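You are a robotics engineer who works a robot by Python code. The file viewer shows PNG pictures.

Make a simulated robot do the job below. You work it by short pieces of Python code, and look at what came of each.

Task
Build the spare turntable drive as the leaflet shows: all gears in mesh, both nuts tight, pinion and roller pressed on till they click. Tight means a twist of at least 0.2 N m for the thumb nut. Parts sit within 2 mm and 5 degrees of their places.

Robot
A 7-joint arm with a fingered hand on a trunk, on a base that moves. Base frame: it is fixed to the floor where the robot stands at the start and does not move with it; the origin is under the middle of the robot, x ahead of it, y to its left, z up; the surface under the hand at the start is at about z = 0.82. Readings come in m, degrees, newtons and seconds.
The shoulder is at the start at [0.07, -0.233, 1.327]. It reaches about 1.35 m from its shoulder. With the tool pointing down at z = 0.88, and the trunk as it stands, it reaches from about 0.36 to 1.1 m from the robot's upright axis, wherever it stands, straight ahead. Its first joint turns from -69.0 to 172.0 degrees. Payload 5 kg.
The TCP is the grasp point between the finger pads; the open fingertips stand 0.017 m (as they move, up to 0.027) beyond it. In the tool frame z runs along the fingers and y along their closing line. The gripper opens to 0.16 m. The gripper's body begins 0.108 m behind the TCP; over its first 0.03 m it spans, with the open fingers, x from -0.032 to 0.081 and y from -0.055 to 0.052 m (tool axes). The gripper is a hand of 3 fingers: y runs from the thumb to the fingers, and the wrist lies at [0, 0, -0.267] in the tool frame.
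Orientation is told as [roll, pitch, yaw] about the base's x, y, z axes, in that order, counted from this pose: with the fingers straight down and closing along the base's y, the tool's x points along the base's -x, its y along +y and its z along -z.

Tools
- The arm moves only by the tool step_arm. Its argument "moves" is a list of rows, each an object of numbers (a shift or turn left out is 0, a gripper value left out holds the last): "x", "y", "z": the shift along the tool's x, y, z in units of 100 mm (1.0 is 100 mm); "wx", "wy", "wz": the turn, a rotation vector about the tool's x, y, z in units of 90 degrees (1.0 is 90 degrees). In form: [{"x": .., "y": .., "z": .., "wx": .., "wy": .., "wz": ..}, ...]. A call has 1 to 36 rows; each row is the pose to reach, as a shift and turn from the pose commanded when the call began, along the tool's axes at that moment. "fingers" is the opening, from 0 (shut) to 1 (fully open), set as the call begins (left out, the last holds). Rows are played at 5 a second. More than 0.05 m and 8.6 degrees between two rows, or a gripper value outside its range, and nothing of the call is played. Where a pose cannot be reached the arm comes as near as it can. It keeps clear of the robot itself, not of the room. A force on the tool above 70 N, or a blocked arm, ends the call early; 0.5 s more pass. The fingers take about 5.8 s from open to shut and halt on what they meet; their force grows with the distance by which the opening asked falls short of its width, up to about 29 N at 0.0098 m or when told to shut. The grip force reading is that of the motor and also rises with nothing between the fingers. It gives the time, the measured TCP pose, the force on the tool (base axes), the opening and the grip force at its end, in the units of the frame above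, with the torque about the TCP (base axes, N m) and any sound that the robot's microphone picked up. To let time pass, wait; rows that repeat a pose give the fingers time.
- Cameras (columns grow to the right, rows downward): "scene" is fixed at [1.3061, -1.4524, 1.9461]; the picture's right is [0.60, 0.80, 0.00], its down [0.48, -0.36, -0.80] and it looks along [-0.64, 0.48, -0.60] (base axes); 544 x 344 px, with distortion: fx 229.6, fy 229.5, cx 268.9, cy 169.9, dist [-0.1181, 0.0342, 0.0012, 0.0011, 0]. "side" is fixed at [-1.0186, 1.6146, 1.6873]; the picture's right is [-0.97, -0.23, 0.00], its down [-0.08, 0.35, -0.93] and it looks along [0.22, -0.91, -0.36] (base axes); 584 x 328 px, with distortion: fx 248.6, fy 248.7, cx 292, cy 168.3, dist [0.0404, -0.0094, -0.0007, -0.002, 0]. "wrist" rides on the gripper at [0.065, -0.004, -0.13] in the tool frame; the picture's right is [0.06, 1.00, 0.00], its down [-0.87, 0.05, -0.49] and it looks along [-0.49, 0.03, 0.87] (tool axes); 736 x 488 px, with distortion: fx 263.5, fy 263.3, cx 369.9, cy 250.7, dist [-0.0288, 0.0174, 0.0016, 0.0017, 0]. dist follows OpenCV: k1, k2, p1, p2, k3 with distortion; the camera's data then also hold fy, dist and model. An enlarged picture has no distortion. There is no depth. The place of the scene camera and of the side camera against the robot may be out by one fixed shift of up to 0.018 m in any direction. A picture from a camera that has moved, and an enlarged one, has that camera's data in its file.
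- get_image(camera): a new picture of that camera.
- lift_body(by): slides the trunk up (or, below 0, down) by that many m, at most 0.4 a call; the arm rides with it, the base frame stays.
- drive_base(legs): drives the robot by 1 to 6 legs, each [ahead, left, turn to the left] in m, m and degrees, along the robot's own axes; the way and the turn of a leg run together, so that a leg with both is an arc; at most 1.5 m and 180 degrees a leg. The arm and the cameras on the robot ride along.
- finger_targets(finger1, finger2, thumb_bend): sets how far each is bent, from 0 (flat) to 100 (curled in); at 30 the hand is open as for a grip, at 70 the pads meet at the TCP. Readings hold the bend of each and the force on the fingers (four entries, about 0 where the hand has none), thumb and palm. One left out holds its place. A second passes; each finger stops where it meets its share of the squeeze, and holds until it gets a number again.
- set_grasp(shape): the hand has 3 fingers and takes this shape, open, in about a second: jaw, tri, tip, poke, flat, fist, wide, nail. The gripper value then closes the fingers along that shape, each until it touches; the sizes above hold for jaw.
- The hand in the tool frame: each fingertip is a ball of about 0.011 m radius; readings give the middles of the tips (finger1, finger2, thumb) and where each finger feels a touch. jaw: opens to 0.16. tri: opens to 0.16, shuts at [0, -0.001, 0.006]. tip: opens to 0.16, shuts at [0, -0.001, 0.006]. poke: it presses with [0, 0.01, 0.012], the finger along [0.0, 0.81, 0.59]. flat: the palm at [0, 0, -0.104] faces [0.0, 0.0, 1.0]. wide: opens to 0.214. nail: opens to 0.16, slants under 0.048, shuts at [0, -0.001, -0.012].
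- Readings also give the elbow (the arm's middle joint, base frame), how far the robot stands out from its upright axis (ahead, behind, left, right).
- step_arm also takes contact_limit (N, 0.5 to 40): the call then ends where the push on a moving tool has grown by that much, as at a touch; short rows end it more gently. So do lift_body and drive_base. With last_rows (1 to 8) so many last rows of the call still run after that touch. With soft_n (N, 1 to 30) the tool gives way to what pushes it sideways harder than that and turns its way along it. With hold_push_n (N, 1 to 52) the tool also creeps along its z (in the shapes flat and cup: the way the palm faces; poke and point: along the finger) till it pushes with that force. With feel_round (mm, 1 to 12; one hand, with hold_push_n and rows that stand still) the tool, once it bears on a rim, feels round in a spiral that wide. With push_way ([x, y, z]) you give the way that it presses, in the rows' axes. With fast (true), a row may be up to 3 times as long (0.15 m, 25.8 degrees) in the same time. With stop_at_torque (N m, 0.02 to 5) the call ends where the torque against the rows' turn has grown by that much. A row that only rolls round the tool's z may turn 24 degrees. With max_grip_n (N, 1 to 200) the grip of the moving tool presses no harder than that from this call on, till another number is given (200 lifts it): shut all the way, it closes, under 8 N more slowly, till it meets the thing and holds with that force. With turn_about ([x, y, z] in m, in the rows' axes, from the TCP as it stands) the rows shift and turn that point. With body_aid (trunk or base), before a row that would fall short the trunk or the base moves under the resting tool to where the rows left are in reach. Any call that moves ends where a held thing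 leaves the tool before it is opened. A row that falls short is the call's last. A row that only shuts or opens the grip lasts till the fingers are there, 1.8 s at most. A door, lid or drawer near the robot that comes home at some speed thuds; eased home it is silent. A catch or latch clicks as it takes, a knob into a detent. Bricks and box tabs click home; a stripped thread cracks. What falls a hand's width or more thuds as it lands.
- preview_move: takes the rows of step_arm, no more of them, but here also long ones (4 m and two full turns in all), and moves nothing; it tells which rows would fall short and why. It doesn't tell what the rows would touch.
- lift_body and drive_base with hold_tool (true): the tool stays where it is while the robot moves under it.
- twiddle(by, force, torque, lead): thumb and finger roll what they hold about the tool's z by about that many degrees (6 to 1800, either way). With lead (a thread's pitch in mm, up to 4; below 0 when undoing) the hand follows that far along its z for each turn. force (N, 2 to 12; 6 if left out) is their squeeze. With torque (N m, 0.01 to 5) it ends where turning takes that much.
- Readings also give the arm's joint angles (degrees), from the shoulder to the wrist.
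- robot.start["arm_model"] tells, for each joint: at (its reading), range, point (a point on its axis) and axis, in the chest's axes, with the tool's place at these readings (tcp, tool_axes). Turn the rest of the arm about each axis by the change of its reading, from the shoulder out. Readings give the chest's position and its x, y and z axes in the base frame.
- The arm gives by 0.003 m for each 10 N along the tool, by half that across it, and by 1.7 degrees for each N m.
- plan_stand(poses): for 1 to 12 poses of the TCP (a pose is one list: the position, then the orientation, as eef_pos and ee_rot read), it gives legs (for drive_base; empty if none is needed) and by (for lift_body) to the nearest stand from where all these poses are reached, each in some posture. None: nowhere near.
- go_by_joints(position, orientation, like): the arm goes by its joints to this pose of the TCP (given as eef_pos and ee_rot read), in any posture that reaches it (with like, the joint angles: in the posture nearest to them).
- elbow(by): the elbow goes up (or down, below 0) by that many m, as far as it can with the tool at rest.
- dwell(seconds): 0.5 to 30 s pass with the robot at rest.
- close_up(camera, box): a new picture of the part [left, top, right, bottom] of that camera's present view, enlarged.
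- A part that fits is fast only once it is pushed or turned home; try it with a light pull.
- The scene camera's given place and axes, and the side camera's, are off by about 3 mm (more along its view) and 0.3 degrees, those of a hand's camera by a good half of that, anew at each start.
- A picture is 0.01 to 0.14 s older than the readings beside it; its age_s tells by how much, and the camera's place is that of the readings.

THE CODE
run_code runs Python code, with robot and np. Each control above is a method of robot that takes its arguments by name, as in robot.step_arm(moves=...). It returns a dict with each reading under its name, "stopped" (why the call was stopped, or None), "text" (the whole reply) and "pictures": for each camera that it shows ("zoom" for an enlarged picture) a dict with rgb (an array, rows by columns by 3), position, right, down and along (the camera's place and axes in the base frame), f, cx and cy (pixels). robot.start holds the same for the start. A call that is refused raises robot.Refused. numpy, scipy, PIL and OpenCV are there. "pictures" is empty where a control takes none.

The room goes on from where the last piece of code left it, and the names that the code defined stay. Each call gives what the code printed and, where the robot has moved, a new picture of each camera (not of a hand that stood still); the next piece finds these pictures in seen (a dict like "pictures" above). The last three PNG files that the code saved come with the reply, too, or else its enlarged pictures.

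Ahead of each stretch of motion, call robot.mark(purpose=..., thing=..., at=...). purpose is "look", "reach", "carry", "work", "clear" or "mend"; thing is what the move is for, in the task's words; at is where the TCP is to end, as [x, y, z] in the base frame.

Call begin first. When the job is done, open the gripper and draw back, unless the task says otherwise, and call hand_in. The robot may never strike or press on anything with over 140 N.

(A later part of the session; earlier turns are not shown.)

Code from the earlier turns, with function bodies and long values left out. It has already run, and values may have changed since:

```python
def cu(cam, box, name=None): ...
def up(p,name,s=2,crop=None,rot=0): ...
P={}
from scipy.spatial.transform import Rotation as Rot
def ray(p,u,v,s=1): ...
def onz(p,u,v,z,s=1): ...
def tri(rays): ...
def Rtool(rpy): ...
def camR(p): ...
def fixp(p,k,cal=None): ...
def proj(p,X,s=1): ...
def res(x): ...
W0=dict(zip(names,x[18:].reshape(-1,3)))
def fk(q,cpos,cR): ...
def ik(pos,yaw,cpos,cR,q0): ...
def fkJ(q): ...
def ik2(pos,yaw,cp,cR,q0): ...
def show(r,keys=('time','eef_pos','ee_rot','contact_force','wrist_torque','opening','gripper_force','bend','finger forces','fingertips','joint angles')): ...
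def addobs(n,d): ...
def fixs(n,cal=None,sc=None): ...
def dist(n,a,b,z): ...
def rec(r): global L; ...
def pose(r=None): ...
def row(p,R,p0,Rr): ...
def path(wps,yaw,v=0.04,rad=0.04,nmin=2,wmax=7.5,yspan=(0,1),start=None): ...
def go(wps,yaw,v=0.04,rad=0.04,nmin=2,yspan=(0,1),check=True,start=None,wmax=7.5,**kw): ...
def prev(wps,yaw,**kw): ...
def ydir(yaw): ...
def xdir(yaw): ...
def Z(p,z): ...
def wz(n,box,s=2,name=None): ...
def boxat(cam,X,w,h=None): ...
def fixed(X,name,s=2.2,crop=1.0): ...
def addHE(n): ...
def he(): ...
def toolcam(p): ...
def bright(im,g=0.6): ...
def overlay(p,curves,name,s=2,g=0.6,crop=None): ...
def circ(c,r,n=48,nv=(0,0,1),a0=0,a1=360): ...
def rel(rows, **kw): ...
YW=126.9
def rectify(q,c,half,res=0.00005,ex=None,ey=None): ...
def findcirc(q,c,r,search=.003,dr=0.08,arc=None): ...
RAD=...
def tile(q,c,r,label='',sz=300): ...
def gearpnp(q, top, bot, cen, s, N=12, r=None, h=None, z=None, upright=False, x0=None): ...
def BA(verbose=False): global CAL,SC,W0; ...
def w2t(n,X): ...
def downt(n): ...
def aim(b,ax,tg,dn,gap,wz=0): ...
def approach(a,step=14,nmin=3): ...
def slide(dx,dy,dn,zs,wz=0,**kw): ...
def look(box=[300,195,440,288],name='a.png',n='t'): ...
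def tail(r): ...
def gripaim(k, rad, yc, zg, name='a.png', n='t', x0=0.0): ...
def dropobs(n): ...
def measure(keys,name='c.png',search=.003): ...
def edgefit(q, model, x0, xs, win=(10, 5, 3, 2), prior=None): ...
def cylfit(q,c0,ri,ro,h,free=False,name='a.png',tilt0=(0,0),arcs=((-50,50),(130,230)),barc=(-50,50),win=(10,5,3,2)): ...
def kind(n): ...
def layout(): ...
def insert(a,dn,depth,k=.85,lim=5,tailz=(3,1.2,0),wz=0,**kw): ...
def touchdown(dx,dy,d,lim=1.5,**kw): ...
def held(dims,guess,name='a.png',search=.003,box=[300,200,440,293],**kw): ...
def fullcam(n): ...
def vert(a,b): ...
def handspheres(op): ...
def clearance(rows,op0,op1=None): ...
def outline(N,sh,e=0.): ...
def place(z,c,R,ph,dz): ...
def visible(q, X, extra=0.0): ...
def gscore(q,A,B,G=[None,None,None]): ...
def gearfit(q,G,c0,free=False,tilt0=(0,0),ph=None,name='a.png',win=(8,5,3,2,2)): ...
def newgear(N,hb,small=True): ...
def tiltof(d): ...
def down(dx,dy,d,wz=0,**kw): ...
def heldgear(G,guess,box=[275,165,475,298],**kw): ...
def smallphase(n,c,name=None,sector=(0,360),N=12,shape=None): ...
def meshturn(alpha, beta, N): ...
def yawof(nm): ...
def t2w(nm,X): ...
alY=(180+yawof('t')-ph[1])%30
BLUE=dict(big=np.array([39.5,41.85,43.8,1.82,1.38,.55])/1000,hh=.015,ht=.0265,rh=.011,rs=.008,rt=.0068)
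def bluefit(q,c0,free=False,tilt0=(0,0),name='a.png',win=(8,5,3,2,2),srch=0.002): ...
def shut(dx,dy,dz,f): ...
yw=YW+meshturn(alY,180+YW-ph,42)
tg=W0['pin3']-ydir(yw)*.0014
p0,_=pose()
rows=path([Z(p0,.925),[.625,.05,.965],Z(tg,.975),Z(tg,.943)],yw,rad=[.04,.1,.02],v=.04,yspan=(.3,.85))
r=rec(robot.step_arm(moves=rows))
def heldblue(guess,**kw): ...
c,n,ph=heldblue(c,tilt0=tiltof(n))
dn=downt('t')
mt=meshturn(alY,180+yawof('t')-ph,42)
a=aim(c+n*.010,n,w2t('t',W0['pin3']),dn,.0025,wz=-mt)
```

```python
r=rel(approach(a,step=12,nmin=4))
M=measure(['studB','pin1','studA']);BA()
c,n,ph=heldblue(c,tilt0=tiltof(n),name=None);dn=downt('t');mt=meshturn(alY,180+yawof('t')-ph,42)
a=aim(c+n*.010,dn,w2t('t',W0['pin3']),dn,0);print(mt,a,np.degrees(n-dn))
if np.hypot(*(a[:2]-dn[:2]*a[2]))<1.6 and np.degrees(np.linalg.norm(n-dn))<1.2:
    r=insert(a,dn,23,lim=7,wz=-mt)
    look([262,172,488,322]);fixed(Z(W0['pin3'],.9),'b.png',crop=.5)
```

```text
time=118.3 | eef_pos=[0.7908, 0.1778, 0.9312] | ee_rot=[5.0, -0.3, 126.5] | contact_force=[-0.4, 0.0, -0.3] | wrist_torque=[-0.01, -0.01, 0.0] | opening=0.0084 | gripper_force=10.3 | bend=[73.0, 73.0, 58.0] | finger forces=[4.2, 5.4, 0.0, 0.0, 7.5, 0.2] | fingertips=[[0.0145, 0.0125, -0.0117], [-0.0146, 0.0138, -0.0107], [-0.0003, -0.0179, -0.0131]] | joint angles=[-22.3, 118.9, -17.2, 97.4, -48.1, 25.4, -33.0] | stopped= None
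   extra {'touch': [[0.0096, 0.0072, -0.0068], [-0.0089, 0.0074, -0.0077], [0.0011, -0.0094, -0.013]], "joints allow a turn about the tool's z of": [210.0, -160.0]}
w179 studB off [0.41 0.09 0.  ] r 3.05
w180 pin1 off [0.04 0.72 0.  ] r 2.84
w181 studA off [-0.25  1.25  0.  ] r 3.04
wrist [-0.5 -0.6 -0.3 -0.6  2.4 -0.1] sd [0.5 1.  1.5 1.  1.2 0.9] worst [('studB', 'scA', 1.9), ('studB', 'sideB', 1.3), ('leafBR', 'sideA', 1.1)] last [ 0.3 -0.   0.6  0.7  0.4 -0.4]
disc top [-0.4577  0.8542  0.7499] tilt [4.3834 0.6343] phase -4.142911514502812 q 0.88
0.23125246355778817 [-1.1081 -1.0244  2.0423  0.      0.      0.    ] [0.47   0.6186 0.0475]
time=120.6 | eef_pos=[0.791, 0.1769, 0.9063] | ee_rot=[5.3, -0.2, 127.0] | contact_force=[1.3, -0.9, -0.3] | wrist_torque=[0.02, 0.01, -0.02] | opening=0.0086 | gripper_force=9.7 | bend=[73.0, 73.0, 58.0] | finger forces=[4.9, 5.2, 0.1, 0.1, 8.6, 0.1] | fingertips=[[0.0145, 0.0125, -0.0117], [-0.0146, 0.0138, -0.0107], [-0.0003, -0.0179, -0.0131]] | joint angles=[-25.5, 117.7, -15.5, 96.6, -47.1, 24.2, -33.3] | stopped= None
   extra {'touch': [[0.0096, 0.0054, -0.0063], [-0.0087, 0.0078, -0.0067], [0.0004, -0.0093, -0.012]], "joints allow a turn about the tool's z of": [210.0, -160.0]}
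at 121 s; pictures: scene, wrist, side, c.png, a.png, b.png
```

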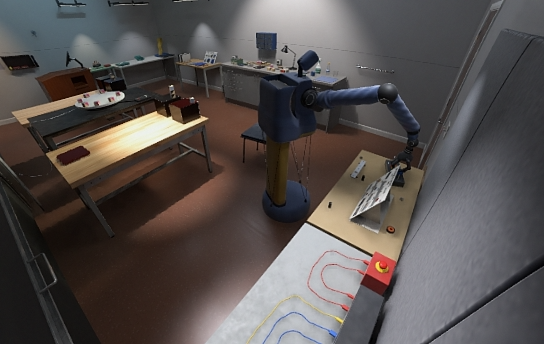

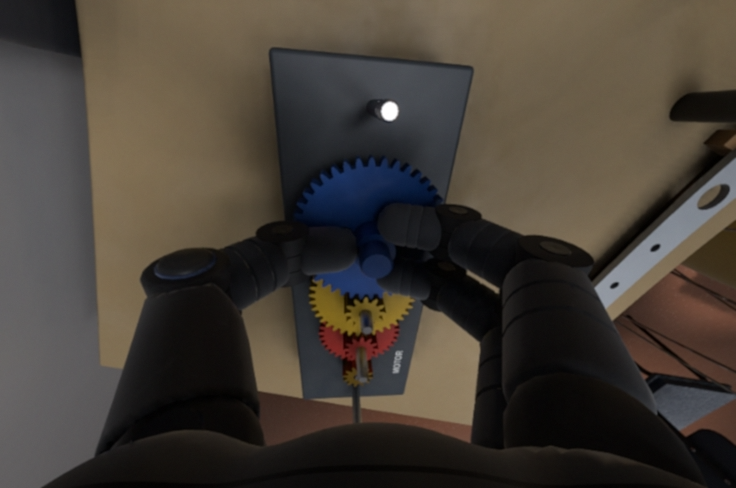

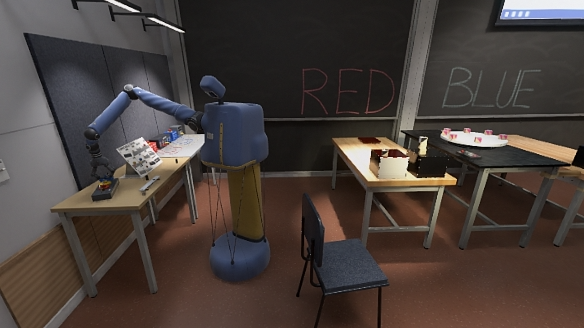

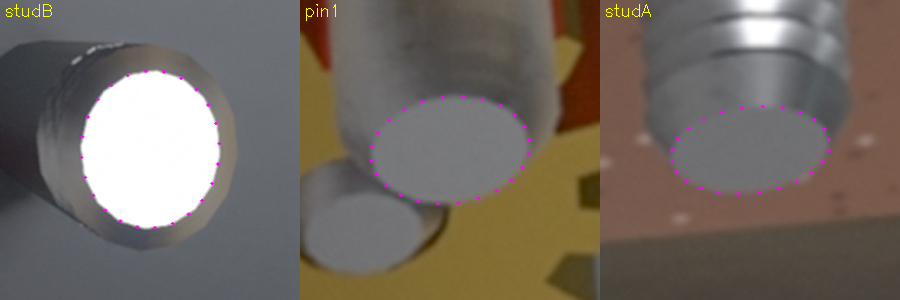

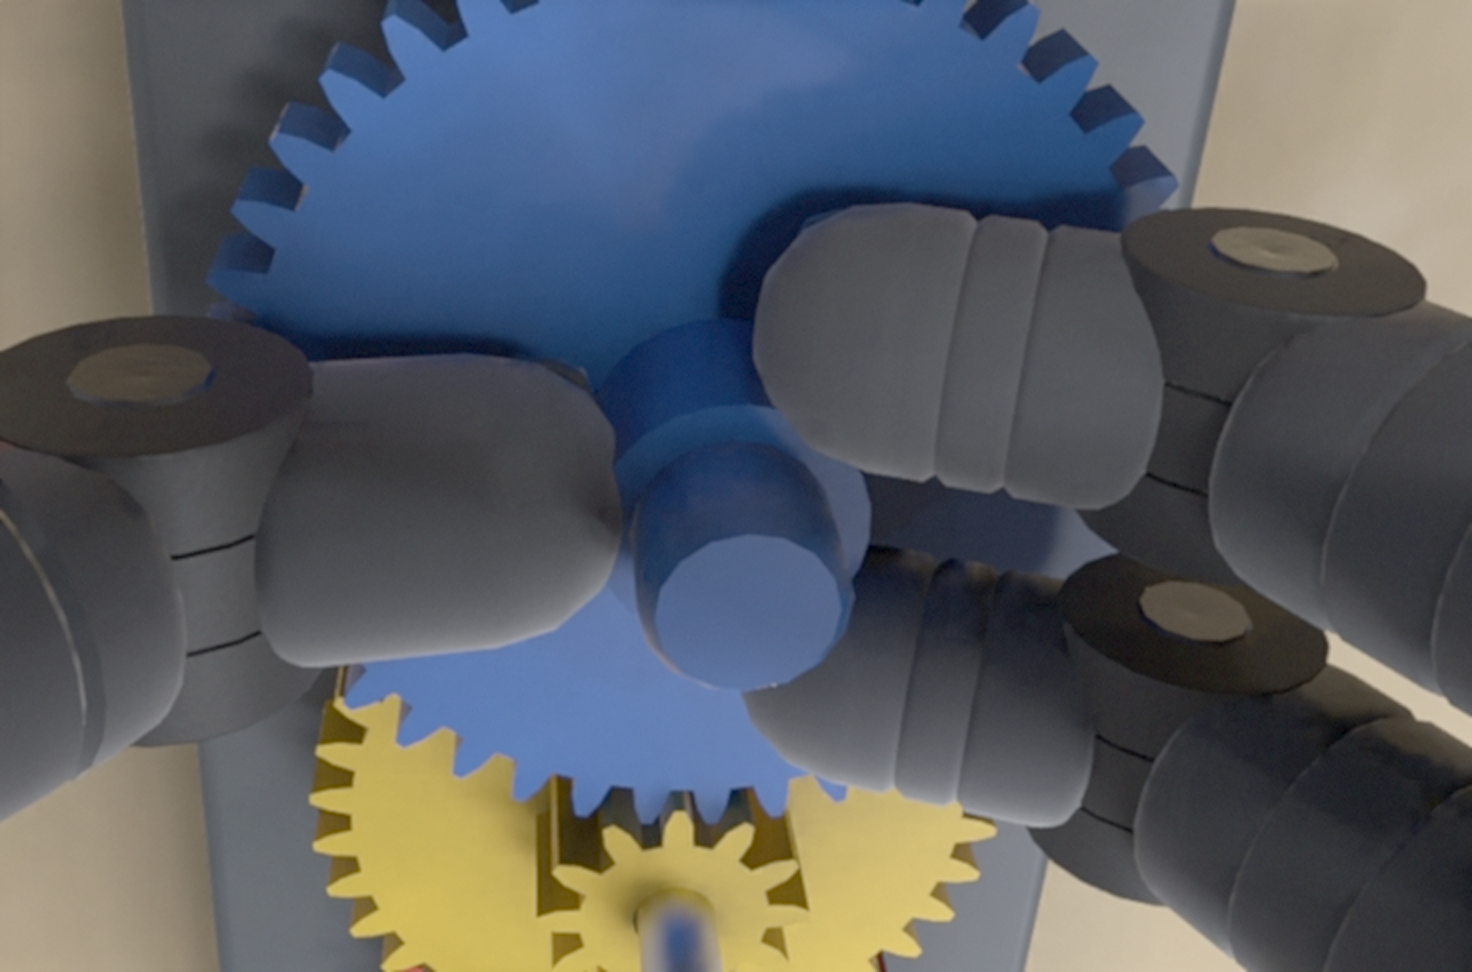

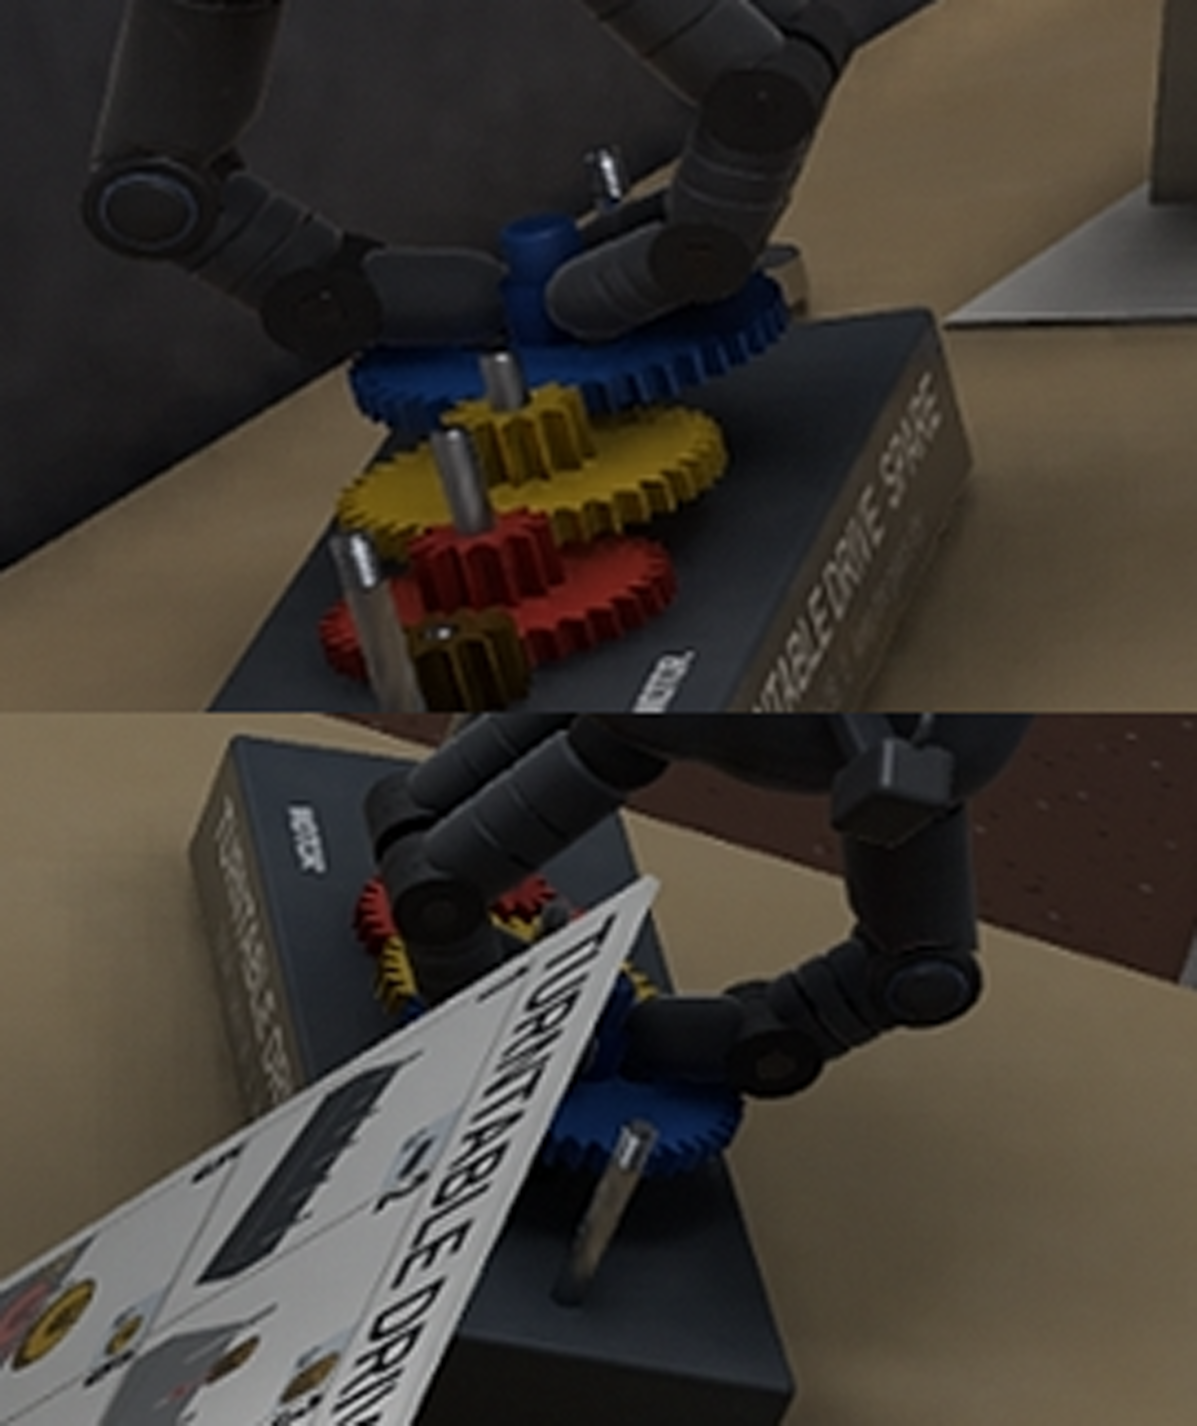

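```python
robot.mark(purpose='clear',thing='blue gear',at=[0.791,0.177,0.965])
r=rel([[0,0,0]],fingers=0.028/0.16)
M=measure(['studB','pin2','pin1'],'b.png');BA()
wz('t',[262,152,488,302]);c,n,ph=bluefit(toolcam(P['t']),w2t('t',Z(W0['pin3'],.9043)),tilt0=tiltof(downt('t')),name='b.png');print('blue disc top',t2w('t',c),W0['pin3'])
yw=YW;p0,_=pose();g=W0['spacerL']-ydir(yw)*.0024
rows=path([Z(p0,.97),Z(g*.6+p0*.4,.965),Z(g,.93),Z(g,.877)],yw,rad=[.025,.06,.03],v=.04,yspan=(.1,.8));clearance(rows+[row(Z(g,.843),Rtool([0,0,yw]),*pose())],.028)
robot.mark(purpose='reach',thing='black spacer',at=Z(g,.844).tolist())
r=rec(robot.step_arm(moves=rows));show(r)
M=measure(['spacerL']);BA();addHE(M['spacerL'][0])
sh=gripaim('spacerL',.0044,.0024,-.0183,name=None)
xs_=cylfit(toolcam(P['t']),w2t('t',W0['spacerL']),.0044,.010,.042,free=True,tilt0=tiltof(downt('t')));print(W0['spacerL'])
```

```text
time=122.0 | eef_pos=[0.7894, 0.1766, 0.9053] | ee_rot=[5.0, -0.2, 127.0] | contact_force=[0.7, -0.3, 0.6] | wrist_torque=[-0.01, -0.04, 0.04] | opening=0.0267 | gripper_force=0.1 | bend=[68.0, 68.0, 53.0] | finger forces=[0.0, 0.1, 0.0, 0.0, 0.1, 0.0] | fingertips=[[0.015, 0.0254, -0.0123], [-0.0147, 0.0238, -0.0107], [-0.0008, -0.026, -0.0131]] | joint angles=[-25.3, 117.7, -15.6, 96.7, -47.1, 24.1, -33.2] | stopped= None
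   extra {'mean force': [0.77, -0.58, 0.06], "joints allow a turn about the tool's z of": [210.0, -160.0]}
w182 studB off [0.04 0.04 0.  ] r 3.02
w183 pin2 off [0.13 0.1  0.  ] r 2.84
w184 pin1 off [ 0.24 -0.    0.  ] r 2.83
wrist [-0.5 -0.6 -0.3 -0.7  2.5 -0.1] sd [0.5 1.  1.5 1.  1.2 0.9] worst [('studB', 'scA', 1.9), ('studB', 'sideB', 1.3), ('leafBR', 'sideA', 1.1)] last [ 0.1 -0.1 -0.  -0.5  0.4 -0.6]
disc top [ 0.0461 -0.1704  2.3091] tilt [5.1916 0.0288] phase -3.0654133297183446 q 0.85
blue disc top [0.79   0.178  0.9037] [0.7901 0.178  0.9183]
leaf [131, 128, 119, 93, 78, 75, 83, 87, 79, 71, 63, 60, 52] 
wall [114, 114, 124, 155, 186, 218, 249, 279, 309, 324, 325, 325, 325] 
pins [7, 20, 42, 48, 58, 76, 102, 129, 156, 166, 164, 163, 165] 
arm 148 q end [  8. 118. -61. 126. -34.  -2. -33.]
time=125.5 | eef_pos=[0.6376, -0.0336, 0.8782] | ee_rot=[0.3, -0.1, 126.9] | contact_force=[0.9, -0.3, 0.2] | wrist_torque=[0.01, -0.01, 0.0] | opening=0.0268 | gripper_force=0.0 | bend=[68.0, 68.0, 53.0] | finger forces=[0.1, 0.0, 0.1, 0.0, 0.1, 0.0] | fingertips=[[0.015, 0.0254, -0.0123], [-0.0147, 0.0238, -0.0107], [-0.0008, -0.026, -0.0131]] | joint angles=[8.7, 122.0, -59.5, 128.0, -33.9, 0.8, -31.7] | stopped= None
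   extra {"joints allow a turn about the tool's z of": [200.0, -140.0]}
w185 spacerL off [ 0.5  -0.46  0.  ] r 4.33
wrist [-0.5 -0.6 -0.3 -0.7  2.5 -0.2] sd [0.5 1.  1.5 1.  1.2 0.9] worst [('studB', 'scA', 1.9), ('studB', 'sideB', 1.3), ('leafBR', 'sideA', 1.1)] last [ 0.1  0.5  0.  -0.3  0.   0. ]
spacerL in tool [ 1.3115  3.5936 14.8123] r 4.32257567145703 down [-0.0006 -0.0054  1.    ] shift [ 1.3115  1.1936 33.1123]
xy,ri,ro,h [ 1.3301  3.5897  4.321   9.8751 41.9109] q 0.99
[ 0.6354 -0.0363  0.8617]
at 126 s; pictures: scene, wrist, side, b.png, c.png, a.png
```

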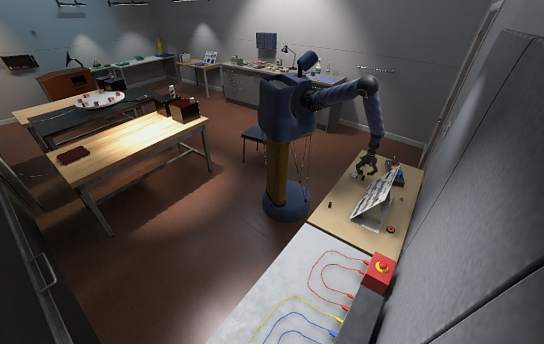

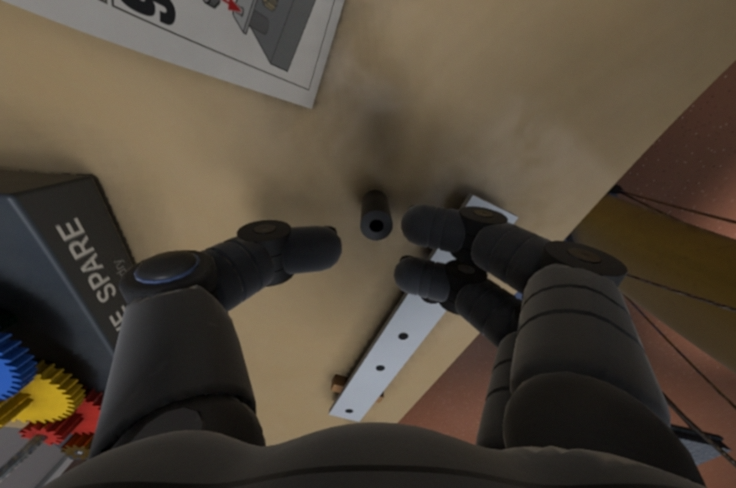

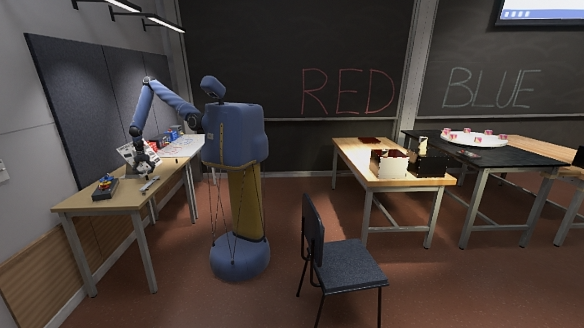

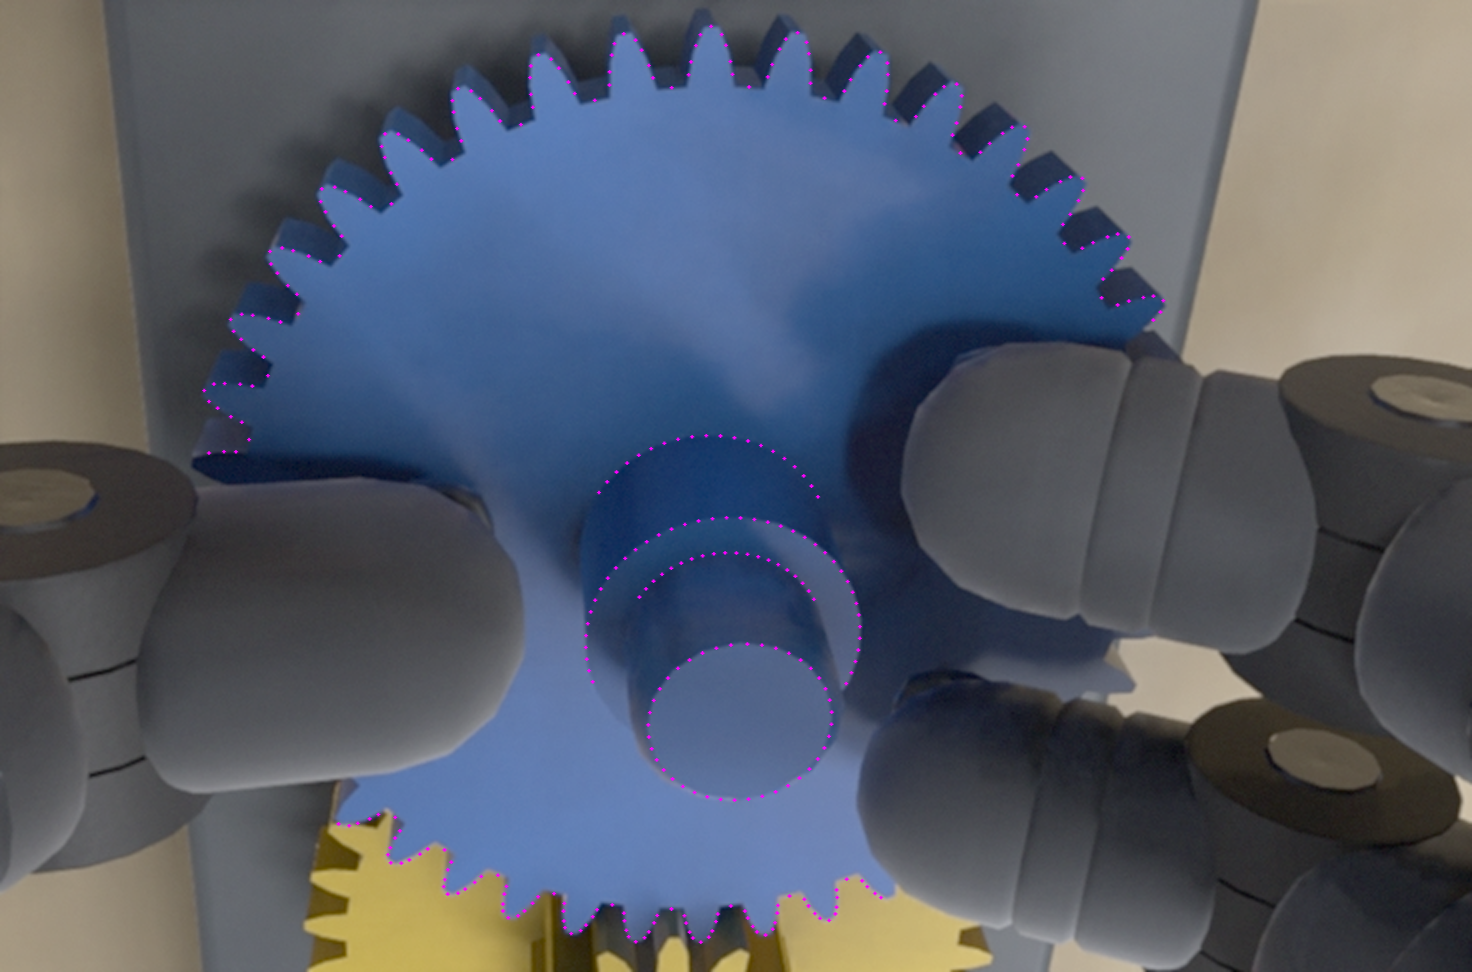

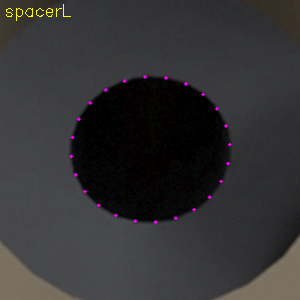

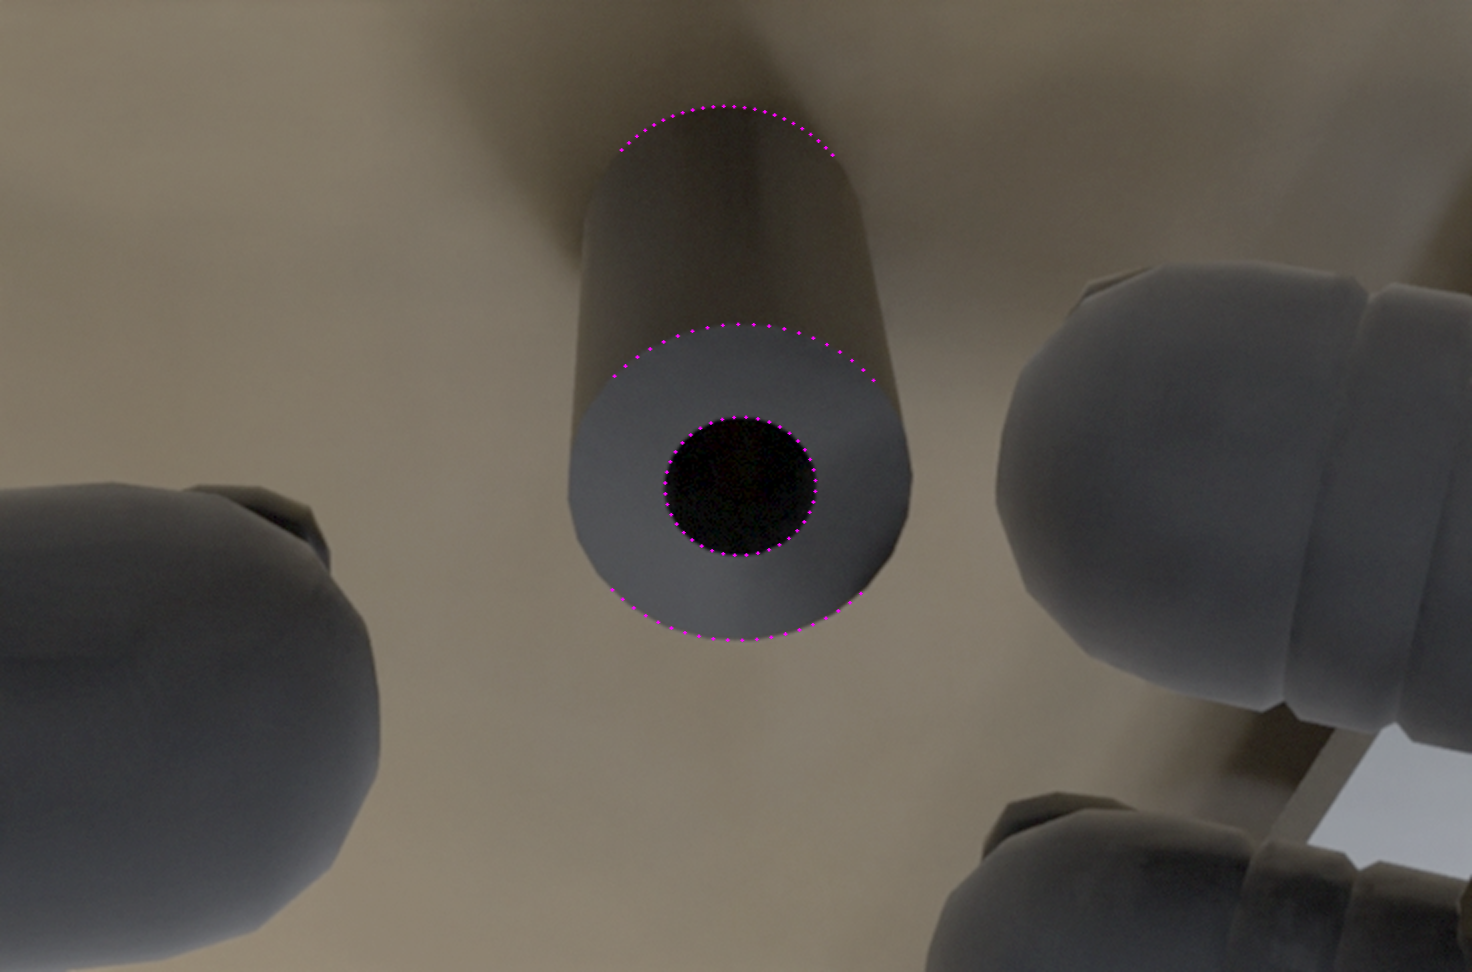

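```python
SPC=tuple(xs_[2:5]*1.004)
M=measure(['brH1','brH2','brH3'])
r=down(1.3,.6,34,contact_limit=1.5,fingers=.021/.16)
c,n=held(SPC,[0,.003,-.0185],name=None)
if abs(c[0])<.0025 and abs(c[1]-.003)<.002:
    r=shut(c[0]*800,(c[1]-.003)*800,0,6)
    kws=dict(barc=(-60,-8),arcs=((-60,10),(130,240)),box=[300,190,445,286])
    c,n=held(SPC,[0,.0026,c[2]],win=(16,10,5,3,2),**kws)
```

```text
w186 brH1 off [ 1.93 -1.98  0.  ] r 4.49
w187 brH2 off [ 1.41 -1.08  0.  ] r 4.51
w188 brH3 off [ 1.05 -0.6   0.  ] r 4.54
time=128.0 | eef_pos=[0.6372, -0.0342, 0.8443] | ee_rot=[0.3, -0.1, 126.9] | contact_force=[-0.1, 0.0, -0.2] | wrist_torque=[-0.01, -0.01, 0.02] | opening=0.0214 | gripper_force=0.0 | bend=[70.0, 70.0, 56.0] | finger forces=[0.0, 0.0, 0.0, 0.0, 0.0, 0.0] | fingertips=[[0.0149, 0.021, -0.0124], [-0.0149, 0.0212, -0.012], [0.0001, -0.0218, -0.0138]] | joint angles=[7.6, 118.6, -60.3, 126.5, -33.2, -1.8, -32.4] | stopped= None
   extra {"joints allow a turn about the tool's z of": [200.0, -140.0]}
top [  0.2518   3.9656 -18.4099] bottom [ 0.222   3.7575 23.6681] tilt [ 0.2833 -0.0407] q 0.94
time=129.7 | eef_pos=[0.6371, -0.0342, 0.8443] | ee_rot=[0.3, -0.1, 126.9] | contact_force=[-0.7, 0.0, -0.3] | wrist_torque=[-0.02, 0.02, 0.01] | opening=0.0083 | gripper_force=6.0 | bend=[73.0, 73.0, 59.0] | finger forces=[2.5, 2.2, 0.0, 0.0, 4.1, 0.1] | fingertips=[[0.0153, 0.0139, -0.0121], [-0.0152, 0.0138, -0.0121], [-0.0001, -0.016, -0.0139]] | joint angles=[7.6, 118.6, -60.3, 126.5, -33.3, -1.8, -32.4] | stopped= None
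   extra {'mean force': [0.23, 0.09, 0.09], 'touch': [[0.0089, 0.0073, -0.0097], [-0.008, 0.0068, -0.0088], [-0.0021, -0.0064, -0.0133]], "joints allow a turn about the tool's z of": [200.0, -140.0]}
top [ -0.1564   3.3031 -19.0393] bottom [-0.1298  1.3809 22.9953] tilt [2.6183 0.0361] q 1.0
at 130 s; pictures: scene, wrist, side, c.png, a.png
```

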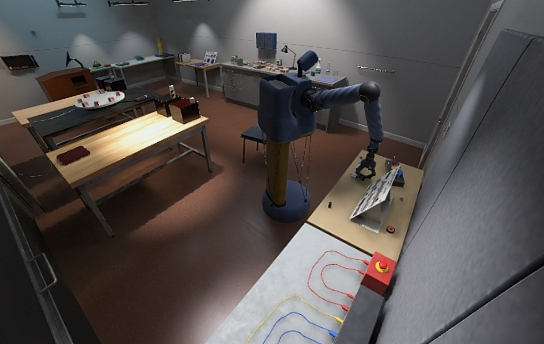

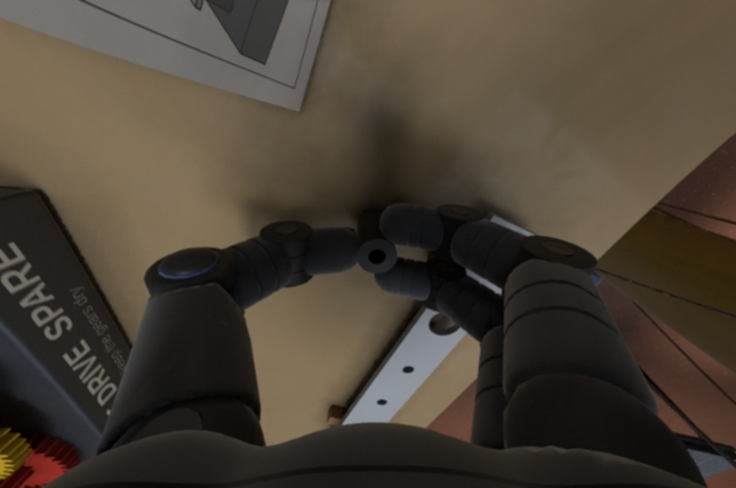

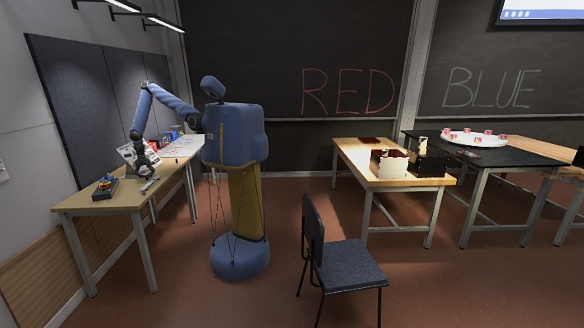

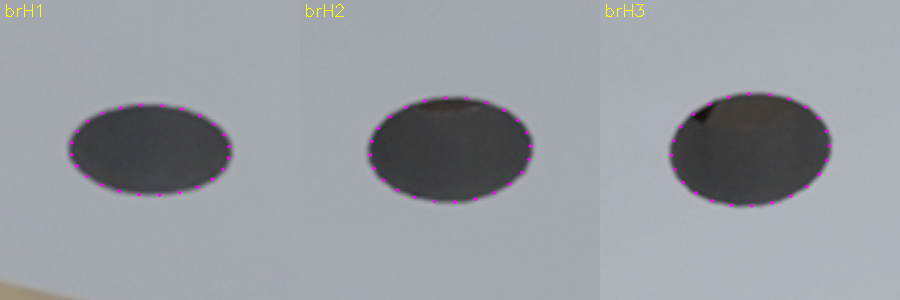

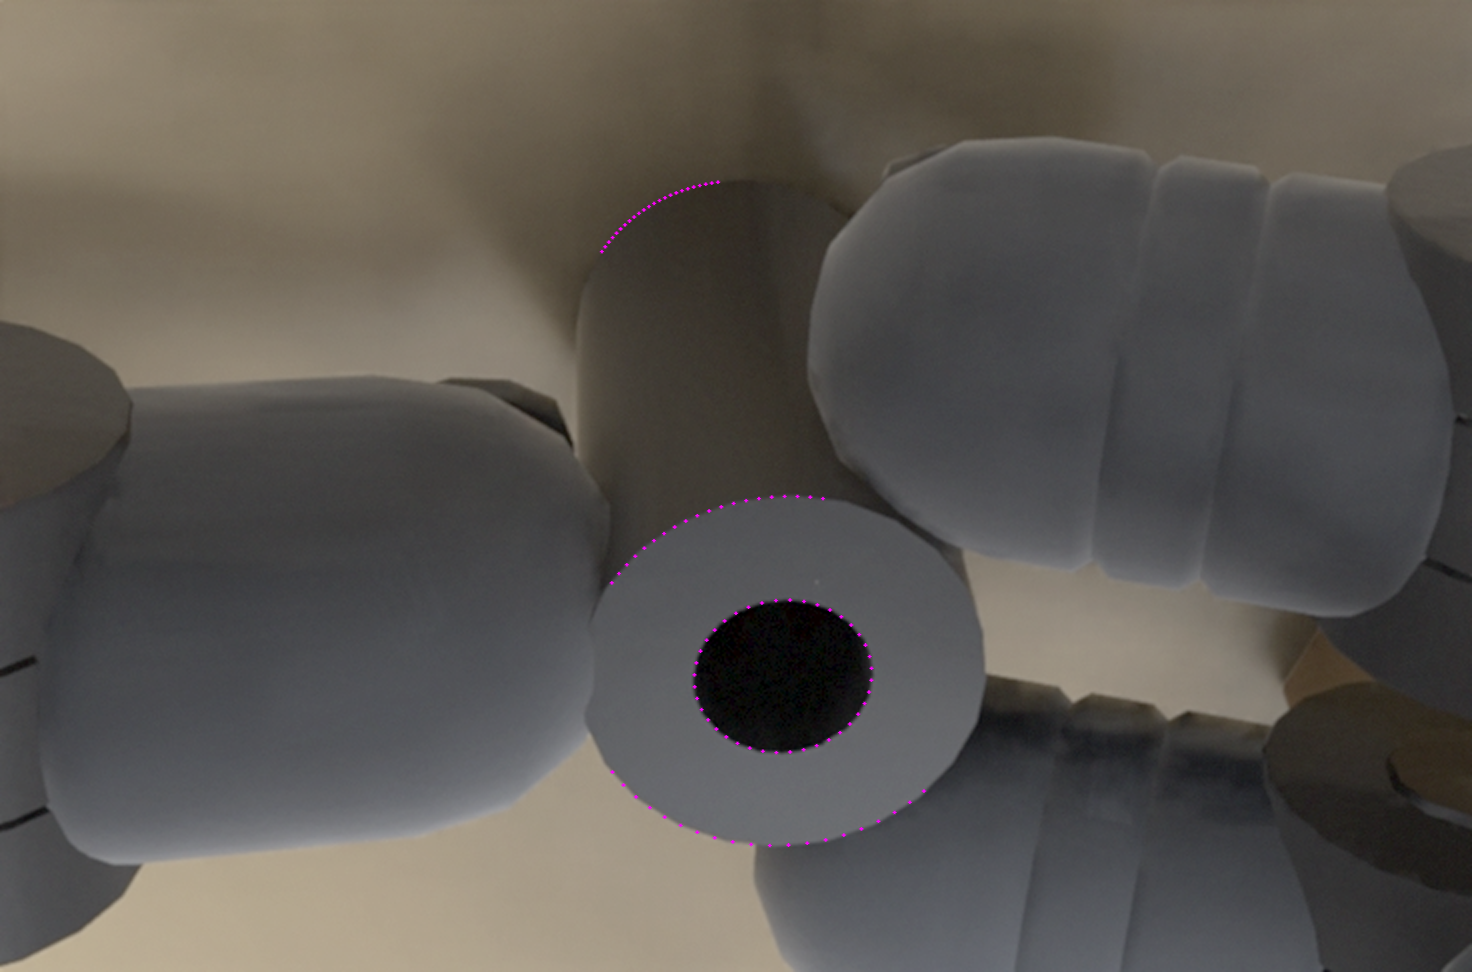

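```python
def holdpose(b,n,target,gap,yaw=YW):
    R=Rtool([0,0,yaw])@Rot.from_rotvec(np.cross(n,[0,0,1])).as_matrix();return np.array(target)+[0,0,gap]-R@b,R
tg,Rg=holdpose(c+n*SPC[2],n,W0['studA'],.012);p0,_=pose()
rows=path([Z(p0,.95),Z(tg,.995),tg],Rg,rad=[.06,.025],v=.04);clearance(rows,.01)
robot.mark(purpose='carry',thing='black spacer',at=Z(tg,.895).tolist())
r=rec(robot.step_arm(moves=rows));show(r)
RAD['motor']=.0027
M=measure(['pin1','motor','nutL','brH1']);BA()
kws['barc']=(-60,25)
c,n=held(SPC,c,tilt0=tiltof(n),win=(16,10,5,3,2),**kws);dn=downt('t')
a=aim(c+n*SPC[2],n,w2t('t',W0['studA']),dn,.0025);print(a)
```

```text
leaf [56, 63, 74, 93, 114, 126, 137, 155, 177, 204, 233, 264, 291, 300, 300] 
wall [328, 328, 327, 319, 305, 290, 275, 259, 244, 228, 213, 198, 185, 180, 179] 
pins [167, 166, 168, 165, 151, 136, 118, 97, 82, 69, 68, 61, 56, 42, 31] 
arm 153 q end [-37. 125.   6. 100. -50.  24. -19.]
time=133.2 | eef_pos=[0.681, 0.327, 0.9651] | ee_rot=[2.1, -0.1, 127.0] | contact_force=[0.2, 0.4, -0.6] | wrist_torque=[-0.01, -0.01, 0.03] | opening=0.0083 | gripper_force=5.6 | bend=[73.0, 73.0, 59.0] | finger forces=[2.8, 2.5, 0.1, 0.1, 4.2, 0.0] | fingertips=[[0.0153, 0.0139, -0.0121], [-0.0154, 0.0137, -0.0126], [-0.0001, -0.016, -0.0139]] | joint angles=[-35.4, 126.6, 3.0, 101.5, -48.0, 23.3, -17.3] | stopped= None
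   extra {'touch': [[0.0092, 0.0072, -0.0097], [-0.0085, 0.006, -0.0088], [-0.001, -0.0067, -0.0124]], "joints allow a turn about the tool's z of": [200.0, -170.0]}
w189 pin1 off [0.98 0.28 0.  ] r 2.83
w190 motor off [0.72 0.43 0.  ] r 2.64
w191 nutL off [1.85 0.16 0.  ] r 4.12
w192 brH1 off [1.64 0.34 0.  ] r 4.61
wrist [-0.5 -0.7 -0.3 -1.   2.5 -0.1] sd [0.5 1.  1.5 0.9 1.1 0.9] worst [('studB', 'scA', 2.0), ('motor', 'w11', 1.7), ('studB', 'sideB', 1.3)] last [ 0.5  0.2  0.2 -0.4  0.9  2. ]
top [ -0.134    3.2616 -18.9879] bottom [-0.0748  1.3172 23.0456] tilt [2.6486 0.0806] q 0.99
[-0.9249 -0.4754  9.7264 -0.0007 -0.3104 -0.0255]
at 133 s; pictures: scene, wrist, side, c.png, a.png
```

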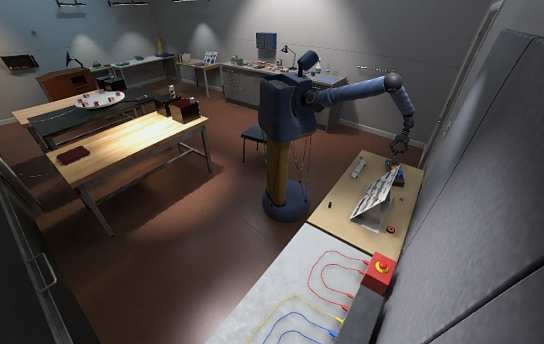

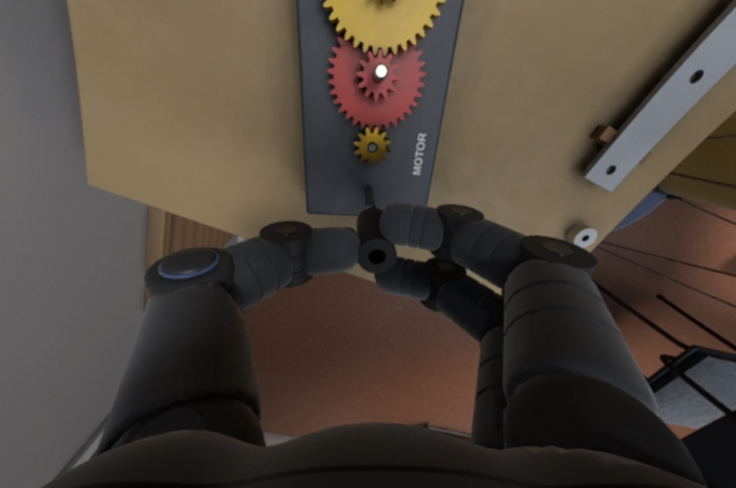

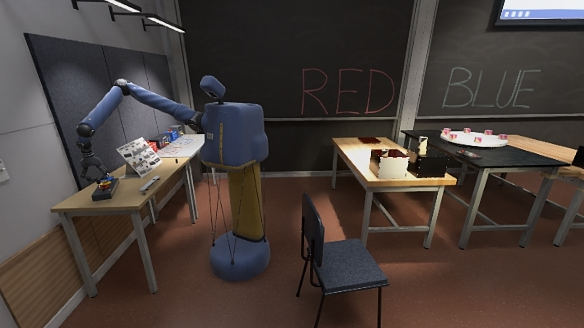

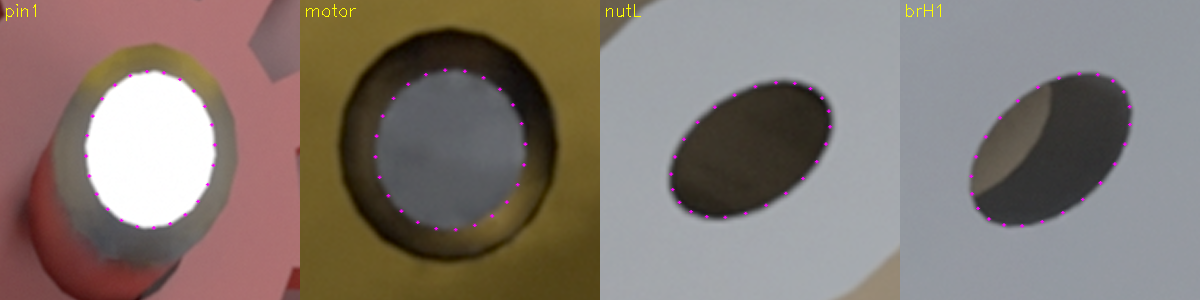

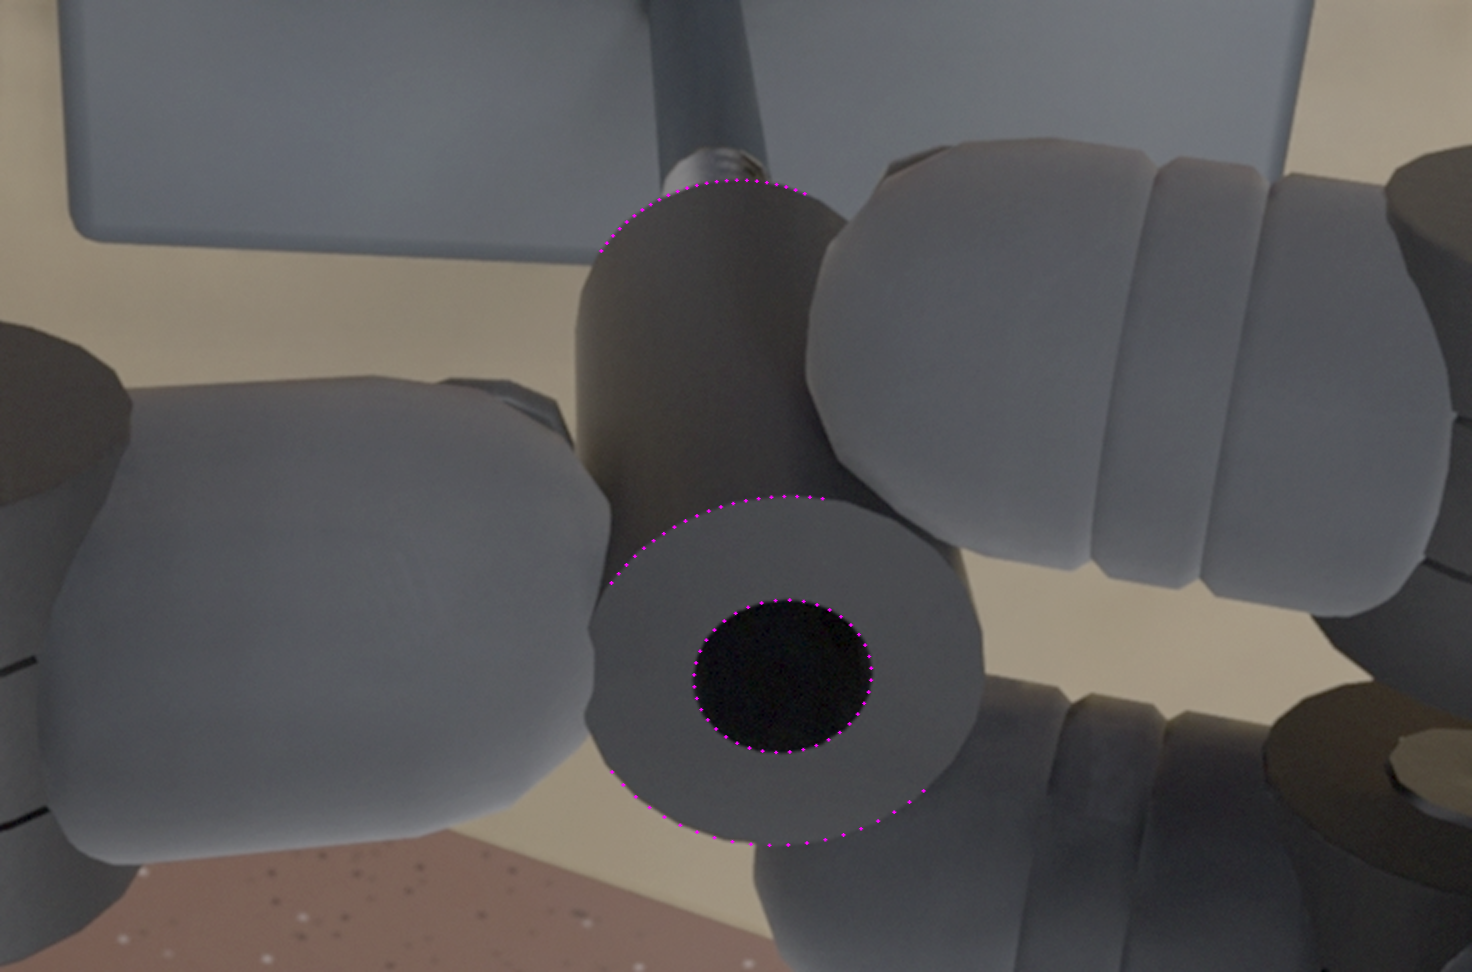

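```python
r=rel(approach(a,step=12))
M=measure(['pin1','motor','nutL','brH1']);BA()
c,n=held(SPC,c,tilt0=tiltof(n),name=None,**kws);dn=downt('t')
a=aim(c+n*SPC[2],dn,w2t('t',W0['studA']),dn,0);print(a,np.degrees(n-dn))
if np.hypot(*(a[:2]-dn[:2]*a[2]))<1.6:
    r=insert(a,dn,58,lim=7)
    if not r['stopped']:
        c2,n2=cylfit(toolcam(wz('t',kws['box'])),c,*SPC,tilt0=tiltof(n),barc=(-60,25),arcs=((-60,10),(130,150)),name='b.png')
        if abs(c2[2]-c[2])<.003:
            robot.mark(purpose='clear',thing='black spacer',at=Z(tg,.96).tolist())
            r=rel([[0,0,0]],fingers=0.026/0.16)
    look();fixed(Z(W0['studA'],.9),'b.png',crop=.5)
```

```text
time=134.2 | eef_pos=[0.6824, 0.3292, 0.9534] | ee_rot=[2.8, 0.0, 127.0] | contact_force=[-0.1, -0.3, -0.7] | wrist_torque=[-0.03, 0.03, 0.0] | opening=0.0083 | gripper_force=5.9 | bend=[73.0, 73.0, 59.0] | finger forces=[2.8, 2.5, 0.0, 0.0, 4.2, 0.0] | fingertips=[[0.0153, 0.0139, -0.0121], [-0.0154, 0.0137, -0.0126], [-0.0001, -0.016, -0.0139]] | joint angles=[-36.9, 126.6, 3.4, 100.8, -47.4, 23.5, -17.4] | stopped= None
   extra {'touch': [[0.0096, 0.0064, -0.0099], [-0.0079, 0.0068, -0.0092], [-0.0007, -0.0053, -0.0135]], "joints allow a turn about the tool's z of": [200.0, -170.0]}
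w193 pin1 off [1.08 0.43 0.  ] r 2.83
w194 motor off [0.91 0.6  0.  ] r 2.65
w195 nutL off [0.81 0.4  0.  ] r 4.13
w196 brH1 off [0.93 0.44 0.  ] r 4.63
wrist [-0.5 -0.7 -0.3 -1.   2.4  0. ] sd [0.5 1.  1.5 0.9 1.1 0.9] worst [('motor', 'w11', 2.5), ('studB', 'scA', 1.9), ('studB', 'sideB', 1.3)] last [0.9 0.1 0.5 0.5 0.5 0.6]
top [ -0.1394   3.2653 -18.914 ] bottom [-0.0605  1.3272 23.1198] tilt [2.6399 0.1075] q 1.0
[-1.2179  0.4101  1.7627  0.      0.      0.    ] [0.1204 0.1896 0.009 ]
time=137.8 | eef_pos=[0.6808, 0.3288, 0.8933] | ee_rot=[2.8, 0.0, 127.0] | contact_force=[2.3, -2.2, 1.3] | wrist_torque=[0.02, 0.01, 0.04] | opening=0.0078 | gripper_force=6.4 | bend=[73.0, 73.0, 59.0] | finger forces=[5.4, 2.6, 0.1, 0.0, 4.7, 0.0] | fingertips=[[0.0153, 0.0139, -0.0121], [-0.0154, 0.0137, -0.0126], [0.0002, -0.0163, -0.0133]] | joint angles=[-43.6, 125.8, 5.2, 99.6, -43.9, 20.5, -16.6] | stopped= None
   extra {'touch': [[0.0088, 0.0069, -0.0069], [-0.0074, 0.007, -0.0081], [-0.001, -0.0059, -0.0125]], "joints allow a turn about the tool's z of": [200.0, -170.0]}
top [  0.3335   3.2092 -19.5325] bottom [ 0.2054  0.8271 22.4783] tilt [ 3.2452 -0.1745] q 0.7
time=139.9 | eef_pos=[0.6795, 0.3285, 0.8958] | ee_rot=[2.8, 0.0, 127.0] | contact_force=[-0.7, 0.6, -0.3] | wrist_torque=[0.01, 0.0, 0.0] | opening=0.0253 | gripper_force=0.1 | bend=[69.0, 69.0, 53.0] | finger forces=[0.1, 0.0, 0.0, 0.1, 0.1, 0.0] | fingertips=[[0.015, 0.0239, -0.0128], [-0.0157, 0.0238, -0.0127], [0.0008, -0.025, -0.013]] | joint angles=[-43.4, 125.7, 5.1, 99.8, -43.9, 20.4, -16.6] | stopped= None
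   extra {'mean force': [0.7, -0.66, 0.06], "joints allow a turn about the tool's z of": [200.0, -170.0]}
at 140 s; pictures: scene, wrist, side, c.png, a.png, b.png
```

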